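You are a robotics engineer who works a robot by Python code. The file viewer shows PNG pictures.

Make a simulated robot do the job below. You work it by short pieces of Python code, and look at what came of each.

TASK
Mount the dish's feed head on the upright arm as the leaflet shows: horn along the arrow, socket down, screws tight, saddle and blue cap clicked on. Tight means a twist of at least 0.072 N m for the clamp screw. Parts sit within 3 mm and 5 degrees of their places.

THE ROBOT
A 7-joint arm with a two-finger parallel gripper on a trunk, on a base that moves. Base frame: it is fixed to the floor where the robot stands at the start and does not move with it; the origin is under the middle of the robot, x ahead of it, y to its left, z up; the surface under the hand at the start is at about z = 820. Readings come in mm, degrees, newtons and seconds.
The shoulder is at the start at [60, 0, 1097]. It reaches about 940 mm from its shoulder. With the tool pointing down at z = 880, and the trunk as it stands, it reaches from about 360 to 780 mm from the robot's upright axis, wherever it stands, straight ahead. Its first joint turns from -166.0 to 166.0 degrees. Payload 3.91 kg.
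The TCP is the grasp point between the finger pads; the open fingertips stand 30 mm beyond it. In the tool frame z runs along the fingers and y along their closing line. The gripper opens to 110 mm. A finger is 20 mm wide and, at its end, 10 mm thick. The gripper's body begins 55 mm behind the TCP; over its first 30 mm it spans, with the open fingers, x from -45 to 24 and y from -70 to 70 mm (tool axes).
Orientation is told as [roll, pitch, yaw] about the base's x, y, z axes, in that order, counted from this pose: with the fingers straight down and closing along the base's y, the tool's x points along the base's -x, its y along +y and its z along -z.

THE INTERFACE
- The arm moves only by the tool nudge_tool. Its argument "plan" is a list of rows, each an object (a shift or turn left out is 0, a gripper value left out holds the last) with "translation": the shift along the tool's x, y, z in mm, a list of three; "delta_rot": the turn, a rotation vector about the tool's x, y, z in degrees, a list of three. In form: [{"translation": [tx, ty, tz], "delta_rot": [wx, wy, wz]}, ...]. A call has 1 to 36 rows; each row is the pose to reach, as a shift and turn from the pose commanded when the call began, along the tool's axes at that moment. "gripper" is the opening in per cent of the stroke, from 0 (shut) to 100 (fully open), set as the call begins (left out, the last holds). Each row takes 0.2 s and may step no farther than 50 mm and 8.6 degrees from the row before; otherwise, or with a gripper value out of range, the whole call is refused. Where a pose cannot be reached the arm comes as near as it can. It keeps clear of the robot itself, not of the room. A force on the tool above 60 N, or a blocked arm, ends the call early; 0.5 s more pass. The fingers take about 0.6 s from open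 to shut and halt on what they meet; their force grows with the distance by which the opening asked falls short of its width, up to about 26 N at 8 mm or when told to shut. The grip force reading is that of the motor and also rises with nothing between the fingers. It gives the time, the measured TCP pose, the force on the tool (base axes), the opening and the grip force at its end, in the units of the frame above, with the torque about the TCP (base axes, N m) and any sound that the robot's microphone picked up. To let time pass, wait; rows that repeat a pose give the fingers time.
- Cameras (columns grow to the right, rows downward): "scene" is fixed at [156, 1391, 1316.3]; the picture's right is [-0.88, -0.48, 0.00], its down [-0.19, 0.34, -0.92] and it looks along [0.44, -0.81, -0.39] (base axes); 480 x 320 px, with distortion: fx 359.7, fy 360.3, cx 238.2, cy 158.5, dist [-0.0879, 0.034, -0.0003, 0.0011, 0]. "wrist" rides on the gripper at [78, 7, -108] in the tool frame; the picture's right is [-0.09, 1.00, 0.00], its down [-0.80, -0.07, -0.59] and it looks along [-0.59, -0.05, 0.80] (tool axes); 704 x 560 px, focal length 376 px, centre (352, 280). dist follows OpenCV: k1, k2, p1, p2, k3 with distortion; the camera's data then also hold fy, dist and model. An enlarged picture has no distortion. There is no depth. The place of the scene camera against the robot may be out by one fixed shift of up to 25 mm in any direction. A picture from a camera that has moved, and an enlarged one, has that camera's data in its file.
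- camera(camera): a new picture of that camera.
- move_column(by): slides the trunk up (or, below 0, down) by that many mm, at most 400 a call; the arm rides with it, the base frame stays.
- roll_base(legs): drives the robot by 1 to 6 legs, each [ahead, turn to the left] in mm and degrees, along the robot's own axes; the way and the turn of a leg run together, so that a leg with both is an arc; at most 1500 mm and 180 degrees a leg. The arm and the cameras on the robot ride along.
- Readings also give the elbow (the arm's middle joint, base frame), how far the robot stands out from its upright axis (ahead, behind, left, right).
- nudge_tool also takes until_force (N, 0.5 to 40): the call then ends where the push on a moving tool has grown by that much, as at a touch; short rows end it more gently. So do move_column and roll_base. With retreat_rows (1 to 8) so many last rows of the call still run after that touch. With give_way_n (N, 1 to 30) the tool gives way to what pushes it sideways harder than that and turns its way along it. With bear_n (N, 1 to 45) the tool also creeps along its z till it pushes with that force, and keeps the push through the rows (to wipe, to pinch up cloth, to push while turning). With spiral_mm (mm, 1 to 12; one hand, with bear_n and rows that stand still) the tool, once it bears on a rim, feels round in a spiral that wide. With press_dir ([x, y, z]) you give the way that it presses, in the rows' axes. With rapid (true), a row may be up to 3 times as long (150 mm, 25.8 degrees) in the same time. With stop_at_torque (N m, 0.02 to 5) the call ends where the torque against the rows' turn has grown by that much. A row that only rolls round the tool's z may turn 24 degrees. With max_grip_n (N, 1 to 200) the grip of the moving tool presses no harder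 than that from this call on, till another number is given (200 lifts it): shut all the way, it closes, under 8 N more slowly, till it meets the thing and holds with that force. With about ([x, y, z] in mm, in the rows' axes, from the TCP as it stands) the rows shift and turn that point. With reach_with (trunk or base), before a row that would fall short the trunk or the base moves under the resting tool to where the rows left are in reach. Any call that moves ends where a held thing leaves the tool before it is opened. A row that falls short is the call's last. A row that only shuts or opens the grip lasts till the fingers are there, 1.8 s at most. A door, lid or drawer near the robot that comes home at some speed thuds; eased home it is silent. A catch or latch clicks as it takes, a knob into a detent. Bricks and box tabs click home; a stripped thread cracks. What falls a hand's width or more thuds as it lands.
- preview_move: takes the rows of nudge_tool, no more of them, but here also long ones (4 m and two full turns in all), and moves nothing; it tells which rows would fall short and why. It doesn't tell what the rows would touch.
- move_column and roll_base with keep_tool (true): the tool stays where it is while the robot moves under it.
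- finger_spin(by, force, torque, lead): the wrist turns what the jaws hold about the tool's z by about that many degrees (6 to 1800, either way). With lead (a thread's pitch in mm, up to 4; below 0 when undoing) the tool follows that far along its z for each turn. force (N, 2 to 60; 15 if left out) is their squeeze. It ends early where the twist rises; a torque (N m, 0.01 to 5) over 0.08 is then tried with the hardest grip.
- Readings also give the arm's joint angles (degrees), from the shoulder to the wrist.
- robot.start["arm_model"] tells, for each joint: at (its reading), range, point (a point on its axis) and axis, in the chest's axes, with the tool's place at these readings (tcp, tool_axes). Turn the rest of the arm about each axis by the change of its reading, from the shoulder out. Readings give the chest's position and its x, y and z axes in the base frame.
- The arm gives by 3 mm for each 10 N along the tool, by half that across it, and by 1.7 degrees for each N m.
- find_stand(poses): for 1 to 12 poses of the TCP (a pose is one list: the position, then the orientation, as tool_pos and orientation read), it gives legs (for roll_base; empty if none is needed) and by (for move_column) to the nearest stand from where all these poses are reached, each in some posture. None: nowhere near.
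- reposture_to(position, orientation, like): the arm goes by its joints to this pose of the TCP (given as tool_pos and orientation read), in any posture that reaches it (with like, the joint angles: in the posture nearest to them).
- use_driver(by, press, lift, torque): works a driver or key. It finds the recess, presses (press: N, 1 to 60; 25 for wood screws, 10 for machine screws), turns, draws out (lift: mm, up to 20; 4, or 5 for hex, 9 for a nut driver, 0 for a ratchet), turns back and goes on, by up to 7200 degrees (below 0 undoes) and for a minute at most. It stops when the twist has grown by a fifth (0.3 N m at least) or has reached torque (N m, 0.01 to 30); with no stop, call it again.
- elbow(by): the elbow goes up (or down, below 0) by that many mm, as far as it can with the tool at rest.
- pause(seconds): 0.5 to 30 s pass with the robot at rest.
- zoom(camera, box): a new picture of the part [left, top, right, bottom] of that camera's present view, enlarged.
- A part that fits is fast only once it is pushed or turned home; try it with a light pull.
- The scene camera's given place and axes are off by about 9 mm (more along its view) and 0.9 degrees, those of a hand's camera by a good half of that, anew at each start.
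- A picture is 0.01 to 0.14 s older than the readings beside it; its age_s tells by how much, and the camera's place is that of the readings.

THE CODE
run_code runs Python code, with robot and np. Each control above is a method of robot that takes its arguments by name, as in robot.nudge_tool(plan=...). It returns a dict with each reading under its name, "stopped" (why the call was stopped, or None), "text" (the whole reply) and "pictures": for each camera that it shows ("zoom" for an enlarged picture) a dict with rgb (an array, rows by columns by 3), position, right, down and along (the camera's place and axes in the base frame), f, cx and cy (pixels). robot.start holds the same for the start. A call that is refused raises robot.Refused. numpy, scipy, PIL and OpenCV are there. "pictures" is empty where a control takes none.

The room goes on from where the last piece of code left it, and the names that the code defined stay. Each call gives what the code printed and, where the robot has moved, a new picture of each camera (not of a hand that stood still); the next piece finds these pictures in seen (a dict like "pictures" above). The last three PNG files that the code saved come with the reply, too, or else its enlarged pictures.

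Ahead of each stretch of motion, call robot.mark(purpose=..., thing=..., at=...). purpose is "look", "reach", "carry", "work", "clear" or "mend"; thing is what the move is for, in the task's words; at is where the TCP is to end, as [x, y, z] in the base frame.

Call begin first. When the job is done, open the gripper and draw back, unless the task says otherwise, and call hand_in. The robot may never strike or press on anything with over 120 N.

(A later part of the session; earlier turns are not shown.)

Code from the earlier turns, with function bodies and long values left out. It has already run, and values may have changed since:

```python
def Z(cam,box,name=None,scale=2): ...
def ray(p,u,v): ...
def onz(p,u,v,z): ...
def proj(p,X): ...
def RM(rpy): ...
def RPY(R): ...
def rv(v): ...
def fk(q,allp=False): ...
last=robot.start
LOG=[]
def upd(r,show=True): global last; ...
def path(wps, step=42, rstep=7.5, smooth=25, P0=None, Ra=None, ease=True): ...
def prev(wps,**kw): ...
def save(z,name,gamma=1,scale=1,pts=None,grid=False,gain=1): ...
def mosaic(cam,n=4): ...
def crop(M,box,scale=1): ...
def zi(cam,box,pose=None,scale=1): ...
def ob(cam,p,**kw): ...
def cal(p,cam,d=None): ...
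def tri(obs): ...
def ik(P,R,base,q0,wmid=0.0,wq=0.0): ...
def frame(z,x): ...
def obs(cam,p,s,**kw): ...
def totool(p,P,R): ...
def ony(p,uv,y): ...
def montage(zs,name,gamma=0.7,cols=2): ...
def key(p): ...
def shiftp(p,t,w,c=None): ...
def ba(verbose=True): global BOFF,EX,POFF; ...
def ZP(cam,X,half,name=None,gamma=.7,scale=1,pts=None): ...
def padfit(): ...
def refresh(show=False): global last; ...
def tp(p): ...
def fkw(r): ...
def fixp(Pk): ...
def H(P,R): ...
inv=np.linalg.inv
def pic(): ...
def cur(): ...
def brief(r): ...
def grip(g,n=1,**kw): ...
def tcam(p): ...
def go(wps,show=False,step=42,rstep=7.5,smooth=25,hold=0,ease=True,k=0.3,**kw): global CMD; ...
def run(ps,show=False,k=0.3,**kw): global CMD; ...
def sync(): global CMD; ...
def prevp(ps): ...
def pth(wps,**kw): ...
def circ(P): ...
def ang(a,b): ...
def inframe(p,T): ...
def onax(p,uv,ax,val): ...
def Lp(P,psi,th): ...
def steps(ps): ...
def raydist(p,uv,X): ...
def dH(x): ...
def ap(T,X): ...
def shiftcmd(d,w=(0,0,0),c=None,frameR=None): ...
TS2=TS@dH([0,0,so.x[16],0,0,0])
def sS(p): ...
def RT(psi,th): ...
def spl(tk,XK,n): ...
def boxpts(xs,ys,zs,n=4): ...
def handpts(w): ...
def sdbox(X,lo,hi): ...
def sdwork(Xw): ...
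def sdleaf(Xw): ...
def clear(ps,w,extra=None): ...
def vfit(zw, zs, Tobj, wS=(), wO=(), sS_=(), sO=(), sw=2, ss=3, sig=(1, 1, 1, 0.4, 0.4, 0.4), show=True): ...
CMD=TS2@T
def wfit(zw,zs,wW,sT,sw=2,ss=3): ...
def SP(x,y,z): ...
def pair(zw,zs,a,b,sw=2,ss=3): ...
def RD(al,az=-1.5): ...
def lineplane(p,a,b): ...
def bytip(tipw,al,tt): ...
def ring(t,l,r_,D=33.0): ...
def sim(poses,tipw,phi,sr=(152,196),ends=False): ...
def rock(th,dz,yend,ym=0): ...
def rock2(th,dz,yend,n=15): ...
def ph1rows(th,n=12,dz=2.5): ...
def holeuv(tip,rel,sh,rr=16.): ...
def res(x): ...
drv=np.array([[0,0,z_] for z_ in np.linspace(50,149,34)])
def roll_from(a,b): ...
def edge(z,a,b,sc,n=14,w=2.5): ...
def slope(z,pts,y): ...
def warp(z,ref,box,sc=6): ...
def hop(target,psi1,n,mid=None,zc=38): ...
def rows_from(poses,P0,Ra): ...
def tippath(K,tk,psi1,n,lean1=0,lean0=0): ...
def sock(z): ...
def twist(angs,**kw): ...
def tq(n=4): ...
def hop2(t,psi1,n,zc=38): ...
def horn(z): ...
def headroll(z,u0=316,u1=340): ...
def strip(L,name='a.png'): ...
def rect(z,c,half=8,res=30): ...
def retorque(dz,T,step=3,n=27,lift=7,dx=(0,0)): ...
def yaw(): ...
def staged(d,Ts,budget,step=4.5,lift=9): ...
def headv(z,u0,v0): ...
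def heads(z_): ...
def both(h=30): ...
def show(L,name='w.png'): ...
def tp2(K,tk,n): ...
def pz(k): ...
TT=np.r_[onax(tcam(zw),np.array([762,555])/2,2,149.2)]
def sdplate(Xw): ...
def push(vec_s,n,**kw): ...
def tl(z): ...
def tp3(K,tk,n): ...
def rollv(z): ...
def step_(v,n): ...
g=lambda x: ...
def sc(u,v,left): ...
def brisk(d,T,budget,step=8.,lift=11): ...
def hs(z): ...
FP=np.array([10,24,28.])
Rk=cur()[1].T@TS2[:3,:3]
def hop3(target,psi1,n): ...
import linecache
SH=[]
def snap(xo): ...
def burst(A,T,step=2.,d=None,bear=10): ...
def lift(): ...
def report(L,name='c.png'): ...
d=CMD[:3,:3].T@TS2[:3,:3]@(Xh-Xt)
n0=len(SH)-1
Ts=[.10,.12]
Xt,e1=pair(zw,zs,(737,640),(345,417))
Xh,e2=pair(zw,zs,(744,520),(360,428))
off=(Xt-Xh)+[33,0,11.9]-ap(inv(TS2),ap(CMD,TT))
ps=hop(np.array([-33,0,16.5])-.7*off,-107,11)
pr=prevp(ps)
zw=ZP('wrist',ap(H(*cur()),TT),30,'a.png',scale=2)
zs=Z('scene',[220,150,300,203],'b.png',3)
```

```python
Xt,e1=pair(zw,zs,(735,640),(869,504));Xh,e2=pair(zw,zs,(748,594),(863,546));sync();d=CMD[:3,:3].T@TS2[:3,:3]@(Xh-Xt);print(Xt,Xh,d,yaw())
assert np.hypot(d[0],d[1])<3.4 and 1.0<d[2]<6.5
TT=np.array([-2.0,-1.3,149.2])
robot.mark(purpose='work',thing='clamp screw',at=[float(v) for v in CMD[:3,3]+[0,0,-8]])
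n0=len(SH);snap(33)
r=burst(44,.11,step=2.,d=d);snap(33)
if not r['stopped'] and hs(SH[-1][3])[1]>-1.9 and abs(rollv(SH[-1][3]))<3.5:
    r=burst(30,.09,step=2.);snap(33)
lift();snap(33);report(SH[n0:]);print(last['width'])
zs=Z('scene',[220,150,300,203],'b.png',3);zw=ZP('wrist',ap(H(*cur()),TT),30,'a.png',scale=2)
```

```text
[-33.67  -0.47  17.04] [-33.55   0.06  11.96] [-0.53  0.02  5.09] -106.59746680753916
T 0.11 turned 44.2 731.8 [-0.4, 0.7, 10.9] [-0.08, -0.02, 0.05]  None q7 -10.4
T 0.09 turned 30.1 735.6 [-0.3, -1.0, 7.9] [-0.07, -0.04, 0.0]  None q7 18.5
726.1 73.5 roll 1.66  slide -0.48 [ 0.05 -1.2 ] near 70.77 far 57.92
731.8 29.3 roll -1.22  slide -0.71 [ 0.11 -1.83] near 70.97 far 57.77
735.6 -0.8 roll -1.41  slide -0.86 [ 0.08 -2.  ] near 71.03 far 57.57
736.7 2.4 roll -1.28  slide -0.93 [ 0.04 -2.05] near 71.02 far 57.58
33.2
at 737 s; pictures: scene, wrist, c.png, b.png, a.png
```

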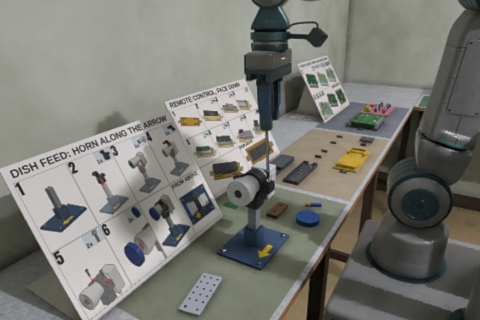

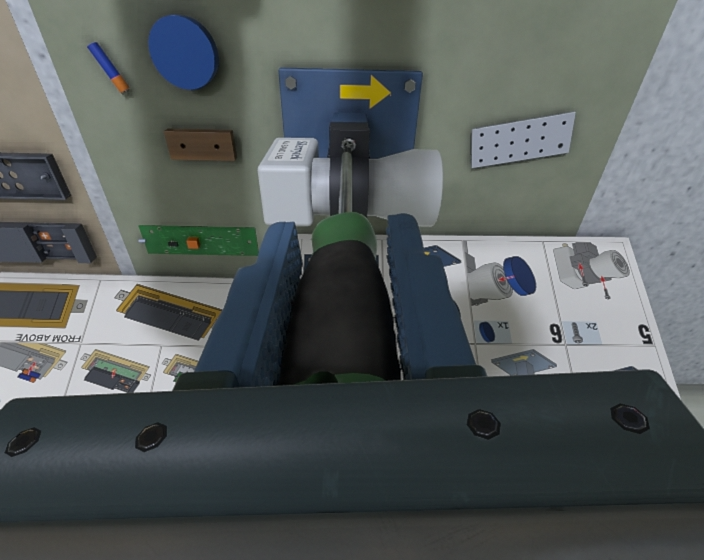

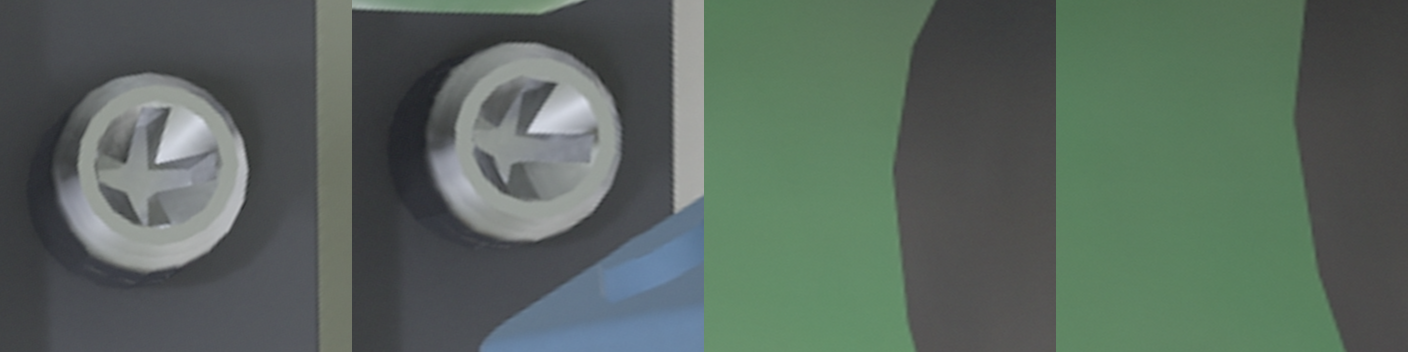

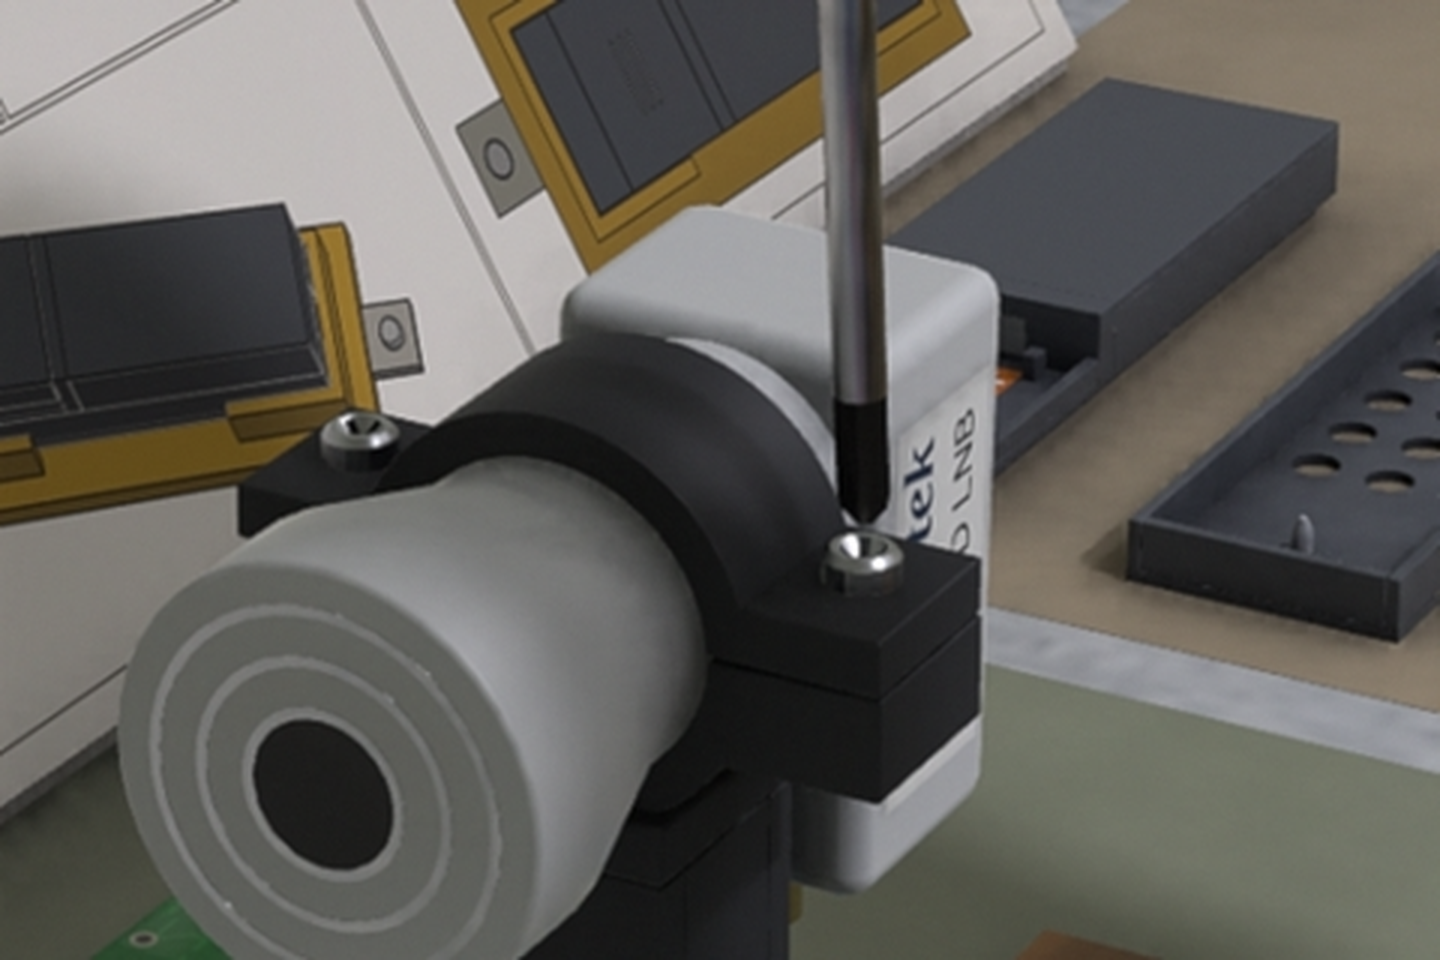

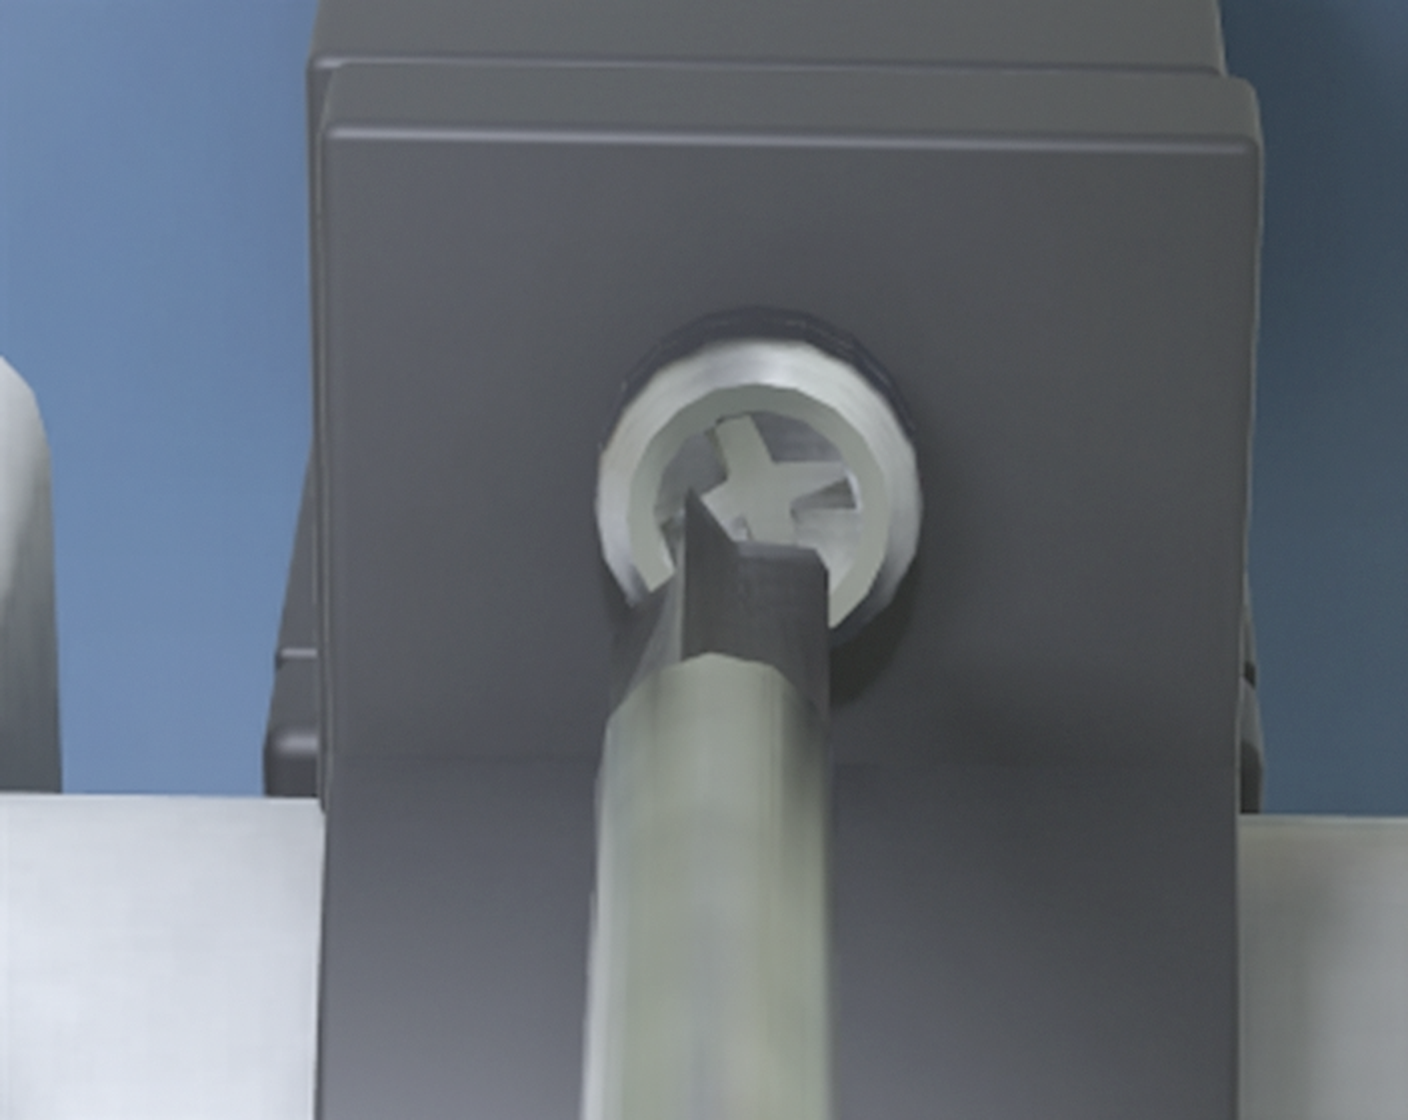

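```python
print([(l['t'],l['turned'],l['stopped']) for l in LOG if 'turned' in l])
def find(o,path,dep=0):
    if isinstance(o,dict):
        if 'rgb' in o and 'position' in o:
            if abs(o['position'][1]-1391)<60 and o['f']>1500: yield path,o
        elif dep<2:
            for k,v in list(o.items()): yield from find(v,path+'[%r]'%k,dep+1)
    elif isinstance(o,(list,tuple)) and dep<2 and len(o)<60:
        for k,v in enumerate(o): yield from find(v,path+'[%d]'%k,dep+1)
ALL=[(p,o) for k,v in list(globals().items()) if k not in ('robot','ALL','__builtins__') for p,o in find(v,k)]
print([(p,round(o['f'])) for p,o in ALL])
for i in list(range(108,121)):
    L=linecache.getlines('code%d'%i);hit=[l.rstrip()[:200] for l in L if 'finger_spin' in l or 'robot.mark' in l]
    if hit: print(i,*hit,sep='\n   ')
```

```text
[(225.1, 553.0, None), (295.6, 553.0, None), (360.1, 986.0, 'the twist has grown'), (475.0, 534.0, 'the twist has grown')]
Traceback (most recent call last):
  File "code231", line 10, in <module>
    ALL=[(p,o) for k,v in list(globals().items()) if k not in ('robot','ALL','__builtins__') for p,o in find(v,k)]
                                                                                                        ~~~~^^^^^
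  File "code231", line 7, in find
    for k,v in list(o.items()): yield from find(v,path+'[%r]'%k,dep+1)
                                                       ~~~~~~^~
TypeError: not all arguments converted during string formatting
at 737 s; pictures: none, as the robot has not moved
```

```python
def toback(n=14):
    global FP
    sync();f0=ap(inv(TS2),ap(CMD,TT));FP=np.array([10,24,28.]);p0=yaw()%360;sx=np.sign(f0[0])
    P_,R_=pz([0,-66,0,100,6,0]);t1=ap(inv(TS2),P_+R_@TT);L=lambda u:p0+(100-p0)*u
    mid=[[-39,-12,24,L(.09),0,0],[-41,-50,10,L(.31),1,0],[-32,-74,-45,L(.58),4,0]] if sx<0 else [[37,-10,32,L(.09),0,0],[20,-62,40,L(.31),1,0],[-15,-78,-35,L(.58),4,0]]
    K=[np.r_[f0,p0,0,0]]+mid+[np.r_[t1+[-1,-5,14],L(.88),6,0],np.r_[t1,100,6,0]]
    ps=tp3(K,[0,1.5,4,7,10.5,13],n);a=clear(ps,33.2,drv);print(a[:,0].round(1),steps(ps));pr=prevp(ps);assert 'every row' in pr['text'] and a[:,0].min()>6
    return ps
def slidepush(goal):
    global Rk,zs
    Rk=cur()[1].T@TS2[:3,:3];tot=0;Fy=0
    for i in range(16):
        s=8.0 if i==0 else (2.0 if Fy<9 else 1.0 if Fy<15 else .5 if Fy<19 else .15)
        r=step_([0,s,0],max(3,int(s*.8)));tot+=s;Fy=-r['force'][1]
        zs=Z('scene',[220,150,300,203]);h_=hs(zs);print(i,round(tot,1),r['t'],r['force'],h_,heads(zs))
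        if h_[1]>goal or Fy>24 or tot>24: break
    r=step_([0,-12,3],2);brief(r);sync()
ps=toback()
robot.mark(purpose='mend',thing='feed head',at=[float(v) for v in pz([0,-56,0,100,6,0])[0]])
r=run(ps);slidepush(1.2)
zs=Z('scene',[220,150,300,203],'b.png',3);print(headroll(zs),hs(zs),heads(zs))
B19=both(40);show([B19],'c.png')
```

```text
clearance work/leaflet/table [  5.99 149.6   36.74] [ 9 13 13]
[18.5 20.6 20.2 20.5 19.5 17.4 17.5 16.8 16.4  6.   7.7  9.   8.6  7.2] (np.float64(22.225602294660764), np.float64(7.195613734789903))
14 every row is in reach
Traceback (most recent call last):
  File "code232", line 18, in <module>
    ps=toback()
  File "code232", line 7, in toback
    ps=tp3(K,[0,1.5,4,7,10.5,13],n);a=clear(ps,33.2,drv);print(a[:,0].round(1),steps(ps));pr=prevp(ps);assert 'every row' in pr['text'] and a[:,0].min()>6
                                                                                                              ^^^^^^^^^^^^^^^^^^^^^^^^^^^^^^^^^^^^^^^^^^^^
AssertionError
at 737 s; pictures: scene, wrist
```

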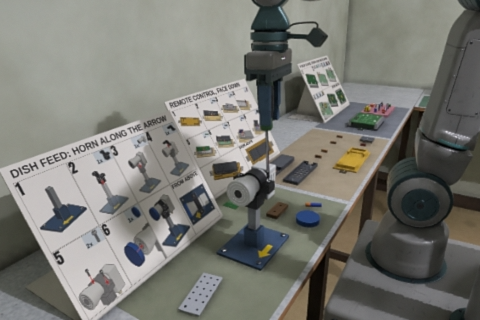

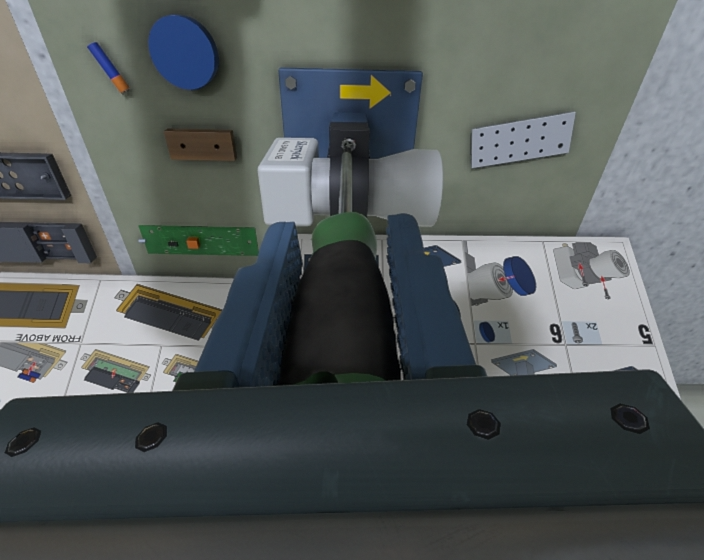

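```python
def toback(n=14):
    global FP
    sync();f0=ap(inv(TS2),ap(CMD,TT));FP=np.array([10,24,28.]);p0=yaw()%360;sx=np.sign(f0[0])
    P_,R_=pz([0,-66,0,100,6,0]);t1=ap(inv(TS2),P_+R_@TT);L=lambda u:p0+(100-p0)*u
    mid=[[-39,-12,24,L(.09),0,0],[-41,-52,10,L(.33),1,0],[-32,-82,-45,L(.62),4,0]] if sx<0 else [[37,-10,32,L(.09),0,0],[20,-62,40,L(.33),1,0],[-15,-84,-35,L(.62),4,0]]
    K=[np.r_[f0,p0,0,0]]+mid+[np.r_[t1+[-1,-8,14],L(.92),6,0],np.r_[t1,100,6,0]]
    ps=tp3(K,[0,1.5,4,7,10.5,13],n);a=clear(ps,33.2,drv);print(a[:,0].round(1),steps(ps));pr=prevp(ps);assert 'every row' in pr['text'] and a[:,0].min()>6
    return ps
ps=toback()
robot.mark(purpose='mend',thing='feed head',at=[float(v) for v in pz([0,-56,0,100,6,0])[0]])
r=run(ps);slidepush(1.2)
zs=Z('scene',[220,150,300,203],'b.png',3);print(headroll(zs),hs(zs),heads(zs))
B19=both(40);show([B19],'c.png')
```

```text
clearance work/leaflet/table [  7.2  149.6   36.74] [13 13 13]
[18.5 20.6 20.2 20.4 19.4 20.3 23.8 23.4 22.3 11.5 12.4 12.1 10.2  7.2] (np.float64(23.008758465984815), np.float64(7.89401655655116))
14 every row is in reach
t 739.9 pos [ 448.99  691.3  1005.3 ] ori [   6.1     1.59 -169.9 ] F [0.3, 0.4, -0.7] T [0.01, 0.03, 0.0] w 33.2 g 26.1 stop None {}
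  q [9.2, -11.8, 10.7, 132.2, 9.5, 59.1, 74.5] elbow [125.4, 679.9, 1356.5] chest z 976.5
0 8.0 741.2 [0.0, -3.0, -1.8] [-0.16 -1.82] near 71.01 far 57.57
1 10.0 742.2 [0.7, -7.5, 0.7] [ 0.11 -1.38] near 71.00 far 57.58
2 12.0 743.2 [-0.2, -8.8, -2.9] [-0.08 -0.  ] near 71.00 far 57.58
3 14.0 744.2 [-0.1, -10.9, -3.7] [0.12 1.8 ] near 71.02 far 57.57
t 745.2 pos [ 447.53  692.79 1009.03] ori [   6.22    1.6  -169.74] F [0.0, 0.0, -1.5] T [0.02, -0.02, 0.02] w 33.2 g 26.1 stop None {}
roll -0.83  slide 2.44 [0.26 2.22] near 70.95 far 57.57
at 745 s; pictures: scene, wrist, b.png, c.png
```

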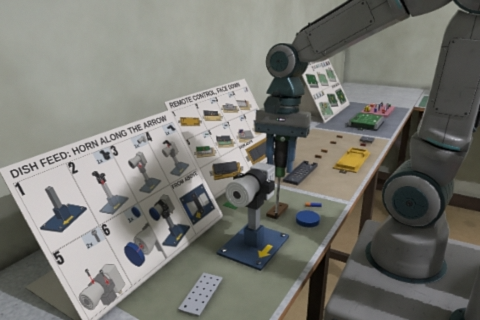

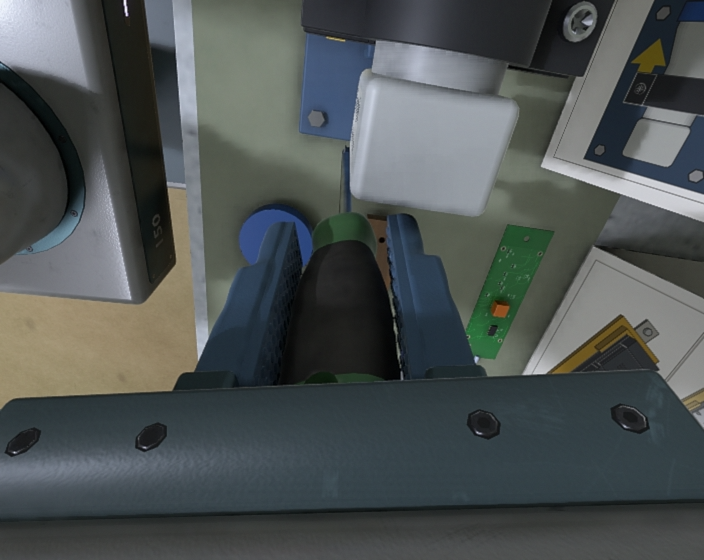

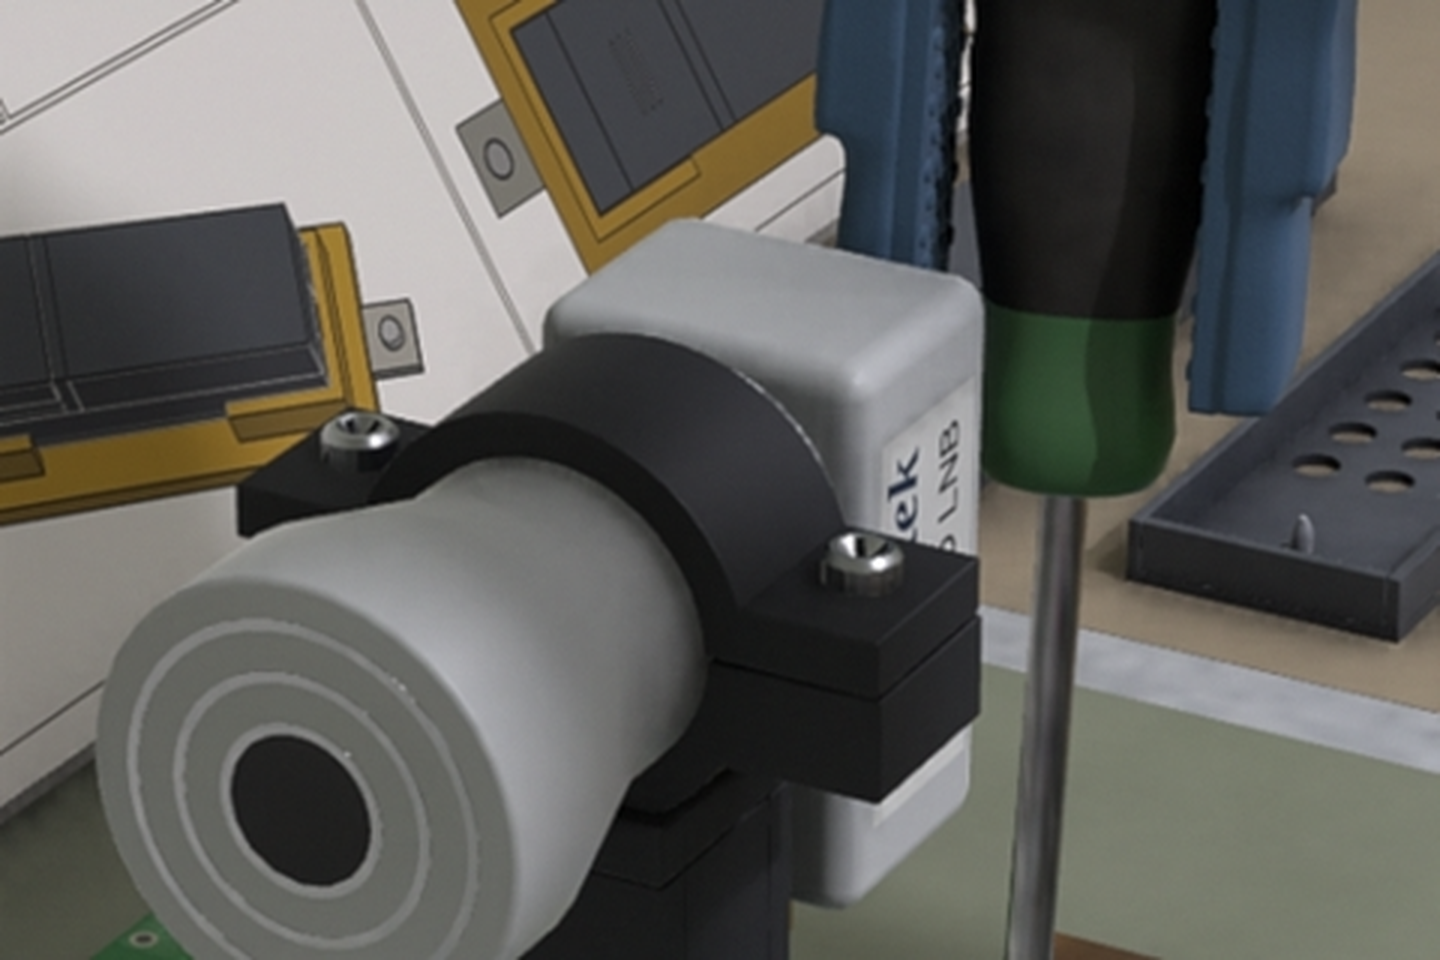

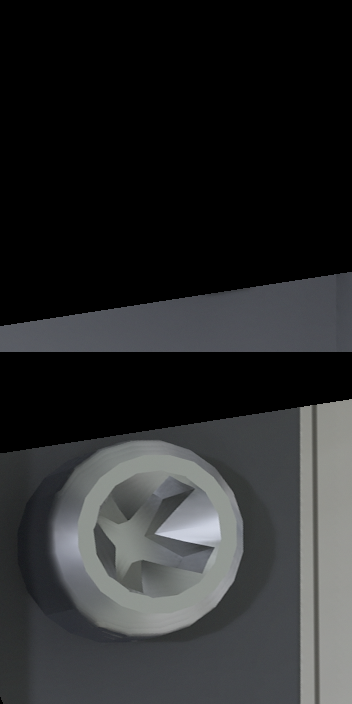

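```python
def fromback(xs,psi1,n):
    sync();f0=ap(inv(TS2),ap(CMD,TT));L=lambda u:100+(psi1-100)*u
    if xs<0: K=[np.r_[f0,100,6,0],np.r_[f0+[-3,-5,16],100,6,0],[-34,-78,-45,L(.16),4,0],[-42,-48,12,L(.53),1,0],[-38,-10,25,L(.88),0,0],[-33,0,17,psi1,0,0]];tk=[0,2,6,10.5,14.5,17]
    else: K=[np.r_[f0,100,6,0],np.r_[f0+[0,-6,18],L(.03),6,0],[-14,-84,-35,L(.22),4,0],[14,-66,38,L(.5),1,0],[35,-22,40,L(.76),0,0],[33.5,-3,25,L(.93),0,0],[33,0,17,psi1,0,0]];tk=[0,1.5,5.5,11,16,19.3,21]
    ps=tp3(K,tk,n);a=clear(ps,33.2,drv);print(a[:,0].round(1),steps(ps));pr=prevp(ps);assert 'every row' in pr['text'] and steps(ps)[1]<8.6 and a[:,0].min()>6
    robot.mark(purpose='reach',thing='clamp screw',at=[float(v) for v in ps[-1][0]]);return ps
ps=fromback(33,228,21);r=run(ps)
zw=ZP('wrist',ap(H(*cur()),TT),30,'a.png',scale=2)
zs=Z('scene',[220,150,300,203],'b.png',3);print(headroll(zs),hs(zs),heads(zs),yaw())
B20=both();show([B20],'c.png')
```

```text
clearance work/leaflet/table [  8.39 153.72  52.31] [0 0 0]
[ 8.4 10.3 20.  21.8 23.4 23.5 21.9 19.  15.3 13.3 13.8 12.9 13.5 15.  16.9 17.8 17.8 15.8 11.7 10.   9.7] (np.float64(18.572456879590884), np.float64(6.948692189854474))
21 every row is in reach
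t 750.0 pos [ 504.55  771.02 1145.11] ori [ 11.93  -0.12 -41.9 ] F [-0.9, 0.0, -1.8] T [0.0, -0.01, 0.05] w 32.9 g 26.2 stop None {}
  q [-9.7, -5.1, 8.9, 102.6, 0.8, 82.5, -31.3] elbow [166.1, 669.6, 1356.9] chest z 976.8
roll -0.85  slide 2.46 [0.26 2.17] near 70.94 far 57.56 -132.24104106216143
at 750 s; pictures: scene, wrist, a.png, b.png, c.png
```

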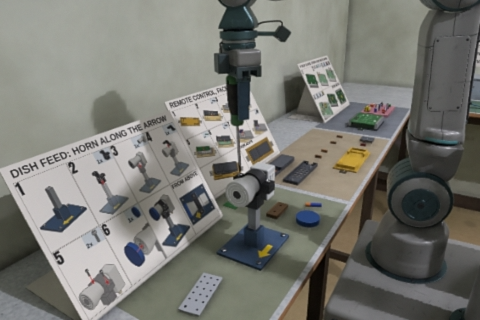

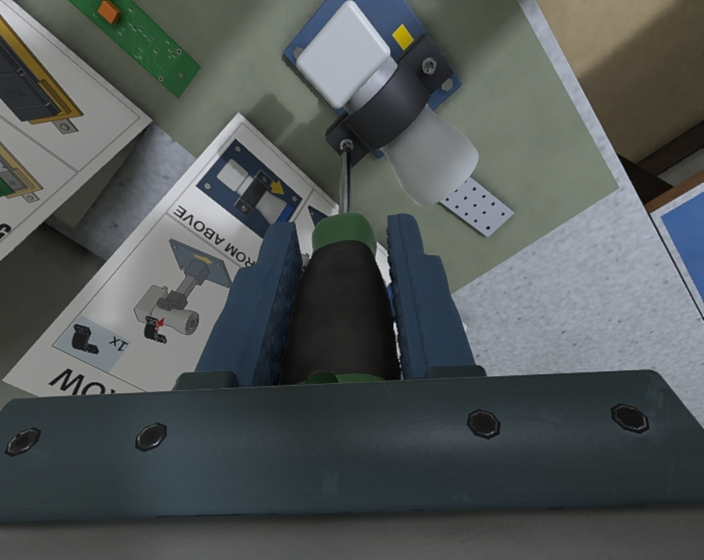

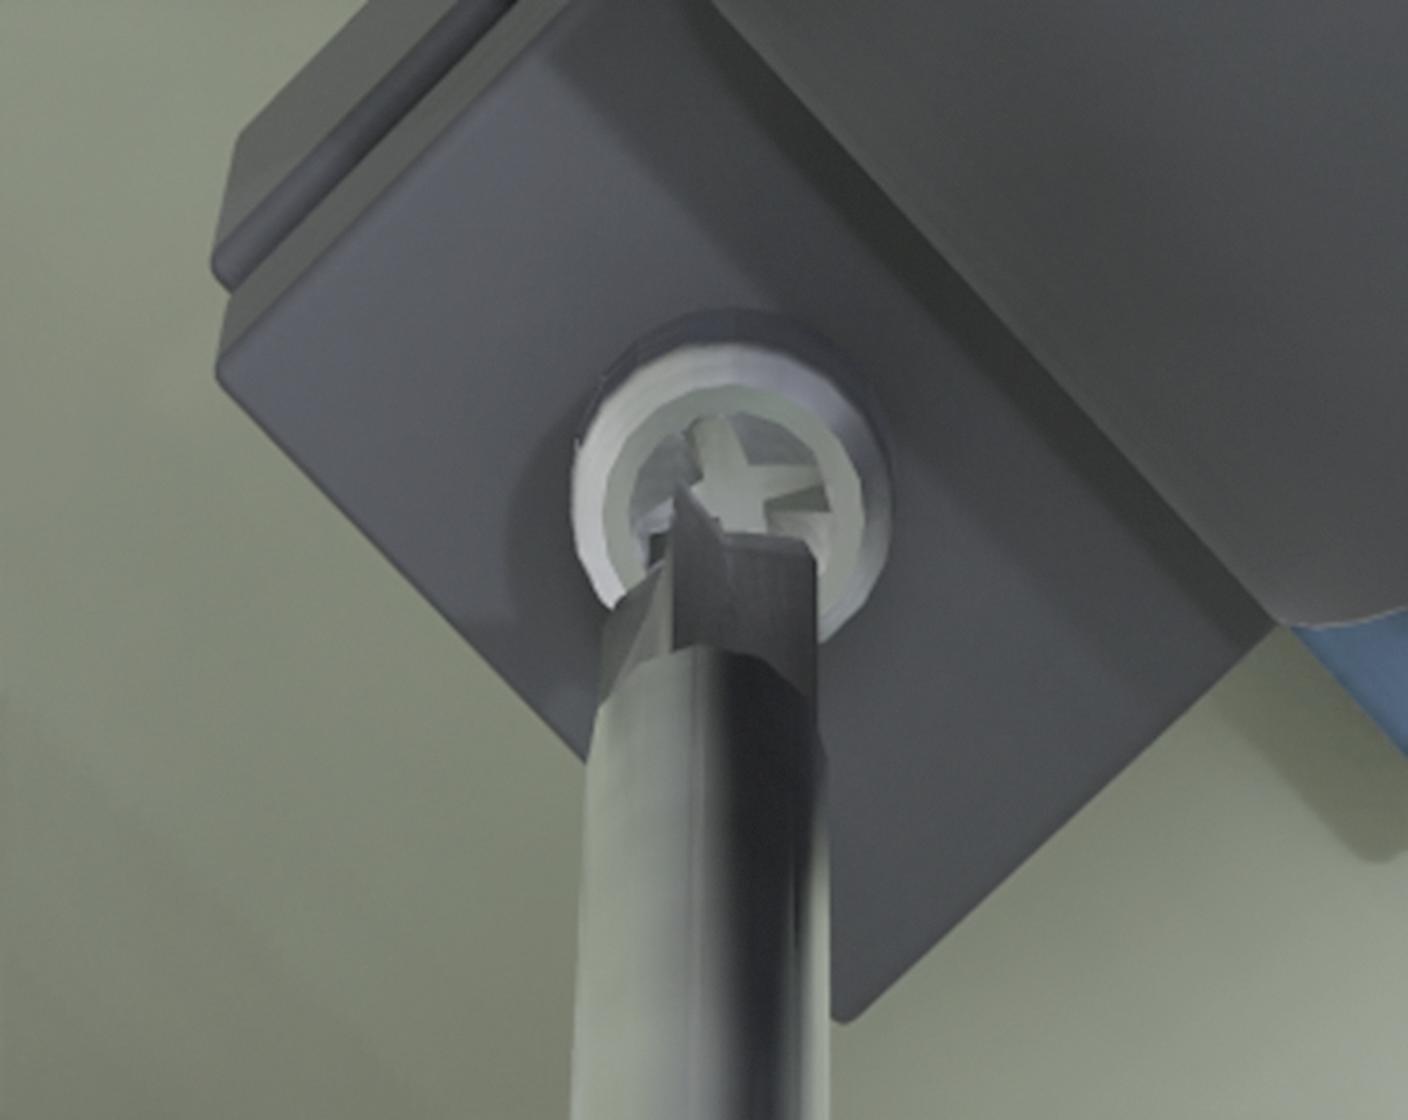

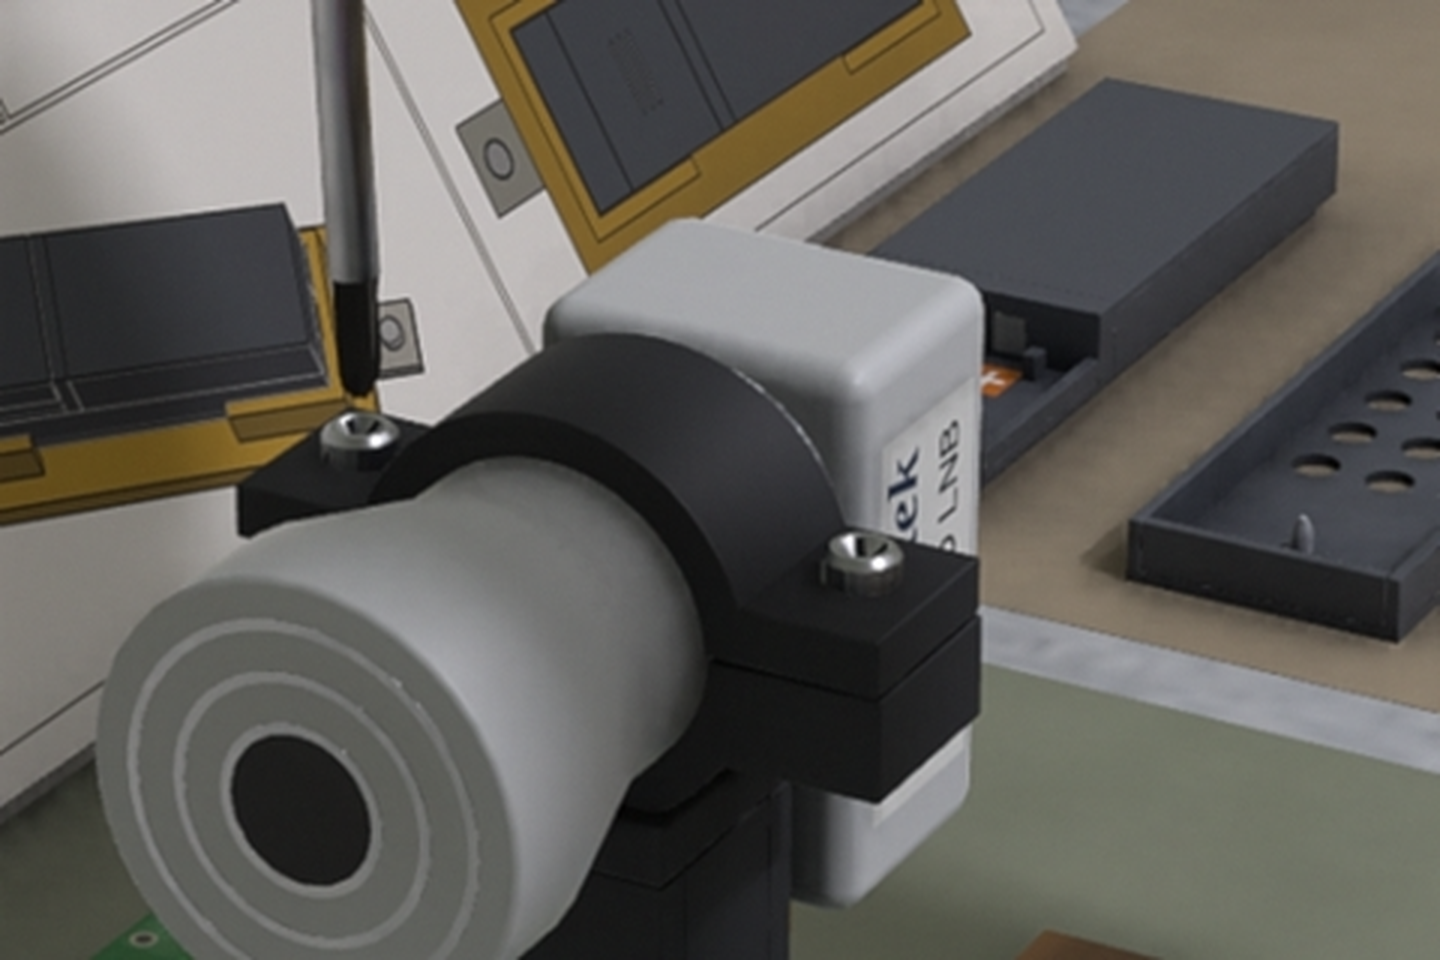

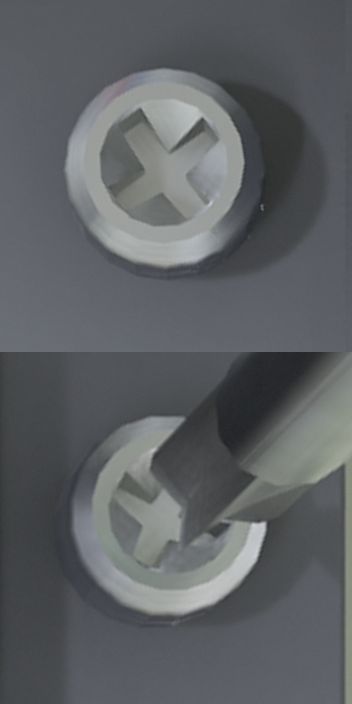

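```python
Xt,e1=pair(zw,zs,(708,568),(358,395));Xh,e2=pair(zw,zs,(733,513),(360,425));sync();d=CMD[:3,:3].T@TS2[:3,:3]@(Xh-Xt);print(Xt,Xh,d,yaw())
assert np.hypot(d[0],d[1])<3.4 and 1.0<d[2]<6.5
robot.mark(purpose='work',thing='clamp screw',at=[float(v) for v in CMD[:3,3]+[0,0,-8]])
n0=len(SH);snap(-33)
for i in range(7):
    r=burst(20,.05,d=d if i==0 else None);snap(-33)
    if r['stopped'] or hs(SH[-1][3])[1]<0 or abs(rollv(SH[-1][3]))>3.2: break
lift();snap(-33);report(SH[n0:])
zs=Z('scene',[220,150,300,203],'b.png',3);zw=ZP('wrist',ap(H(*cur()),TT),30,'a.png',scale=2)
```

```text
[33.13  0.36 16.24] [32.59  0.62 12.55] [0.14 0.58 3.69] -132.24104106216143
T 0.05 turned 20.0 753.7 [0.2, 0.6, 8.8] [0.08, 0.02, 0.01]  None q7 -11.6
T 0.05 turned 19.7 756.5 [-0.3, -0.3, 7.6] [-0.03, 0.0, 0.01]  None q7 8.1
T 0.05 turned 19.9 759.3 [-0.5, -0.1, 7.2] [0.1, 0.02, -0.02]  None q7 28.2
T 0.05 turned 20.3 762.2 [-1.0, 0.4, 8.9] [0.07, 0.02, 0.0]  None q7 48.3
T 0.05 turned 19.8 764.9 [-0.9, -0.8, 10.8] [-0.1, 0.05, -0.02]  None q7 68.1
T 0.05 turned 20.4 767.7 [0.0, 1.1, 10.0] [-0.04, 0.07, -0.02]  None q7 88.3
T 0.05 turned 19.7 770.5 [-0.2, -0.8, 9.8] [-0.03, 0.08, 0.0]  None q7 108.0
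750.0 47.8 roll -0.83  slide 2.45 [0.26 2.17] near 70.95 far 57.56
753.7 27.8 roll -0.06  slide 2.20 [-0.05  1.94] near 67.08 far 57.59
756.5 8.1 roll 0.89  slide 2.21 [0.01 1.87] near 70.75 far 57.71
759.3 -11.8 roll 0.90  slide 2.22 [-0.04  1.92] near 70.78 far 57.76
762.2 -32.1 roll 1.04  slide 2.18 [-0.07  1.91] near 70.75 far 57.82
764.9 -51.9 roll 1.08  slide 2.15 [-0.09  1.89] near 70.75 far 57.85
767.7 -72.3 roll 1.09  slide 2.14 [-0.08  1.85] near 70.76 far 57.87
770.5 -92.0 roll 1.40  slide 1.92 [-0.09  1.55] near 70.75 far 57.91
771.8 -89.0 roll 1.33  slide 1.84 [0.05 1.26] near 70.76 far 57.90
at 773 s; pictures: scene, wrist, c.png, b.png, a.png
```

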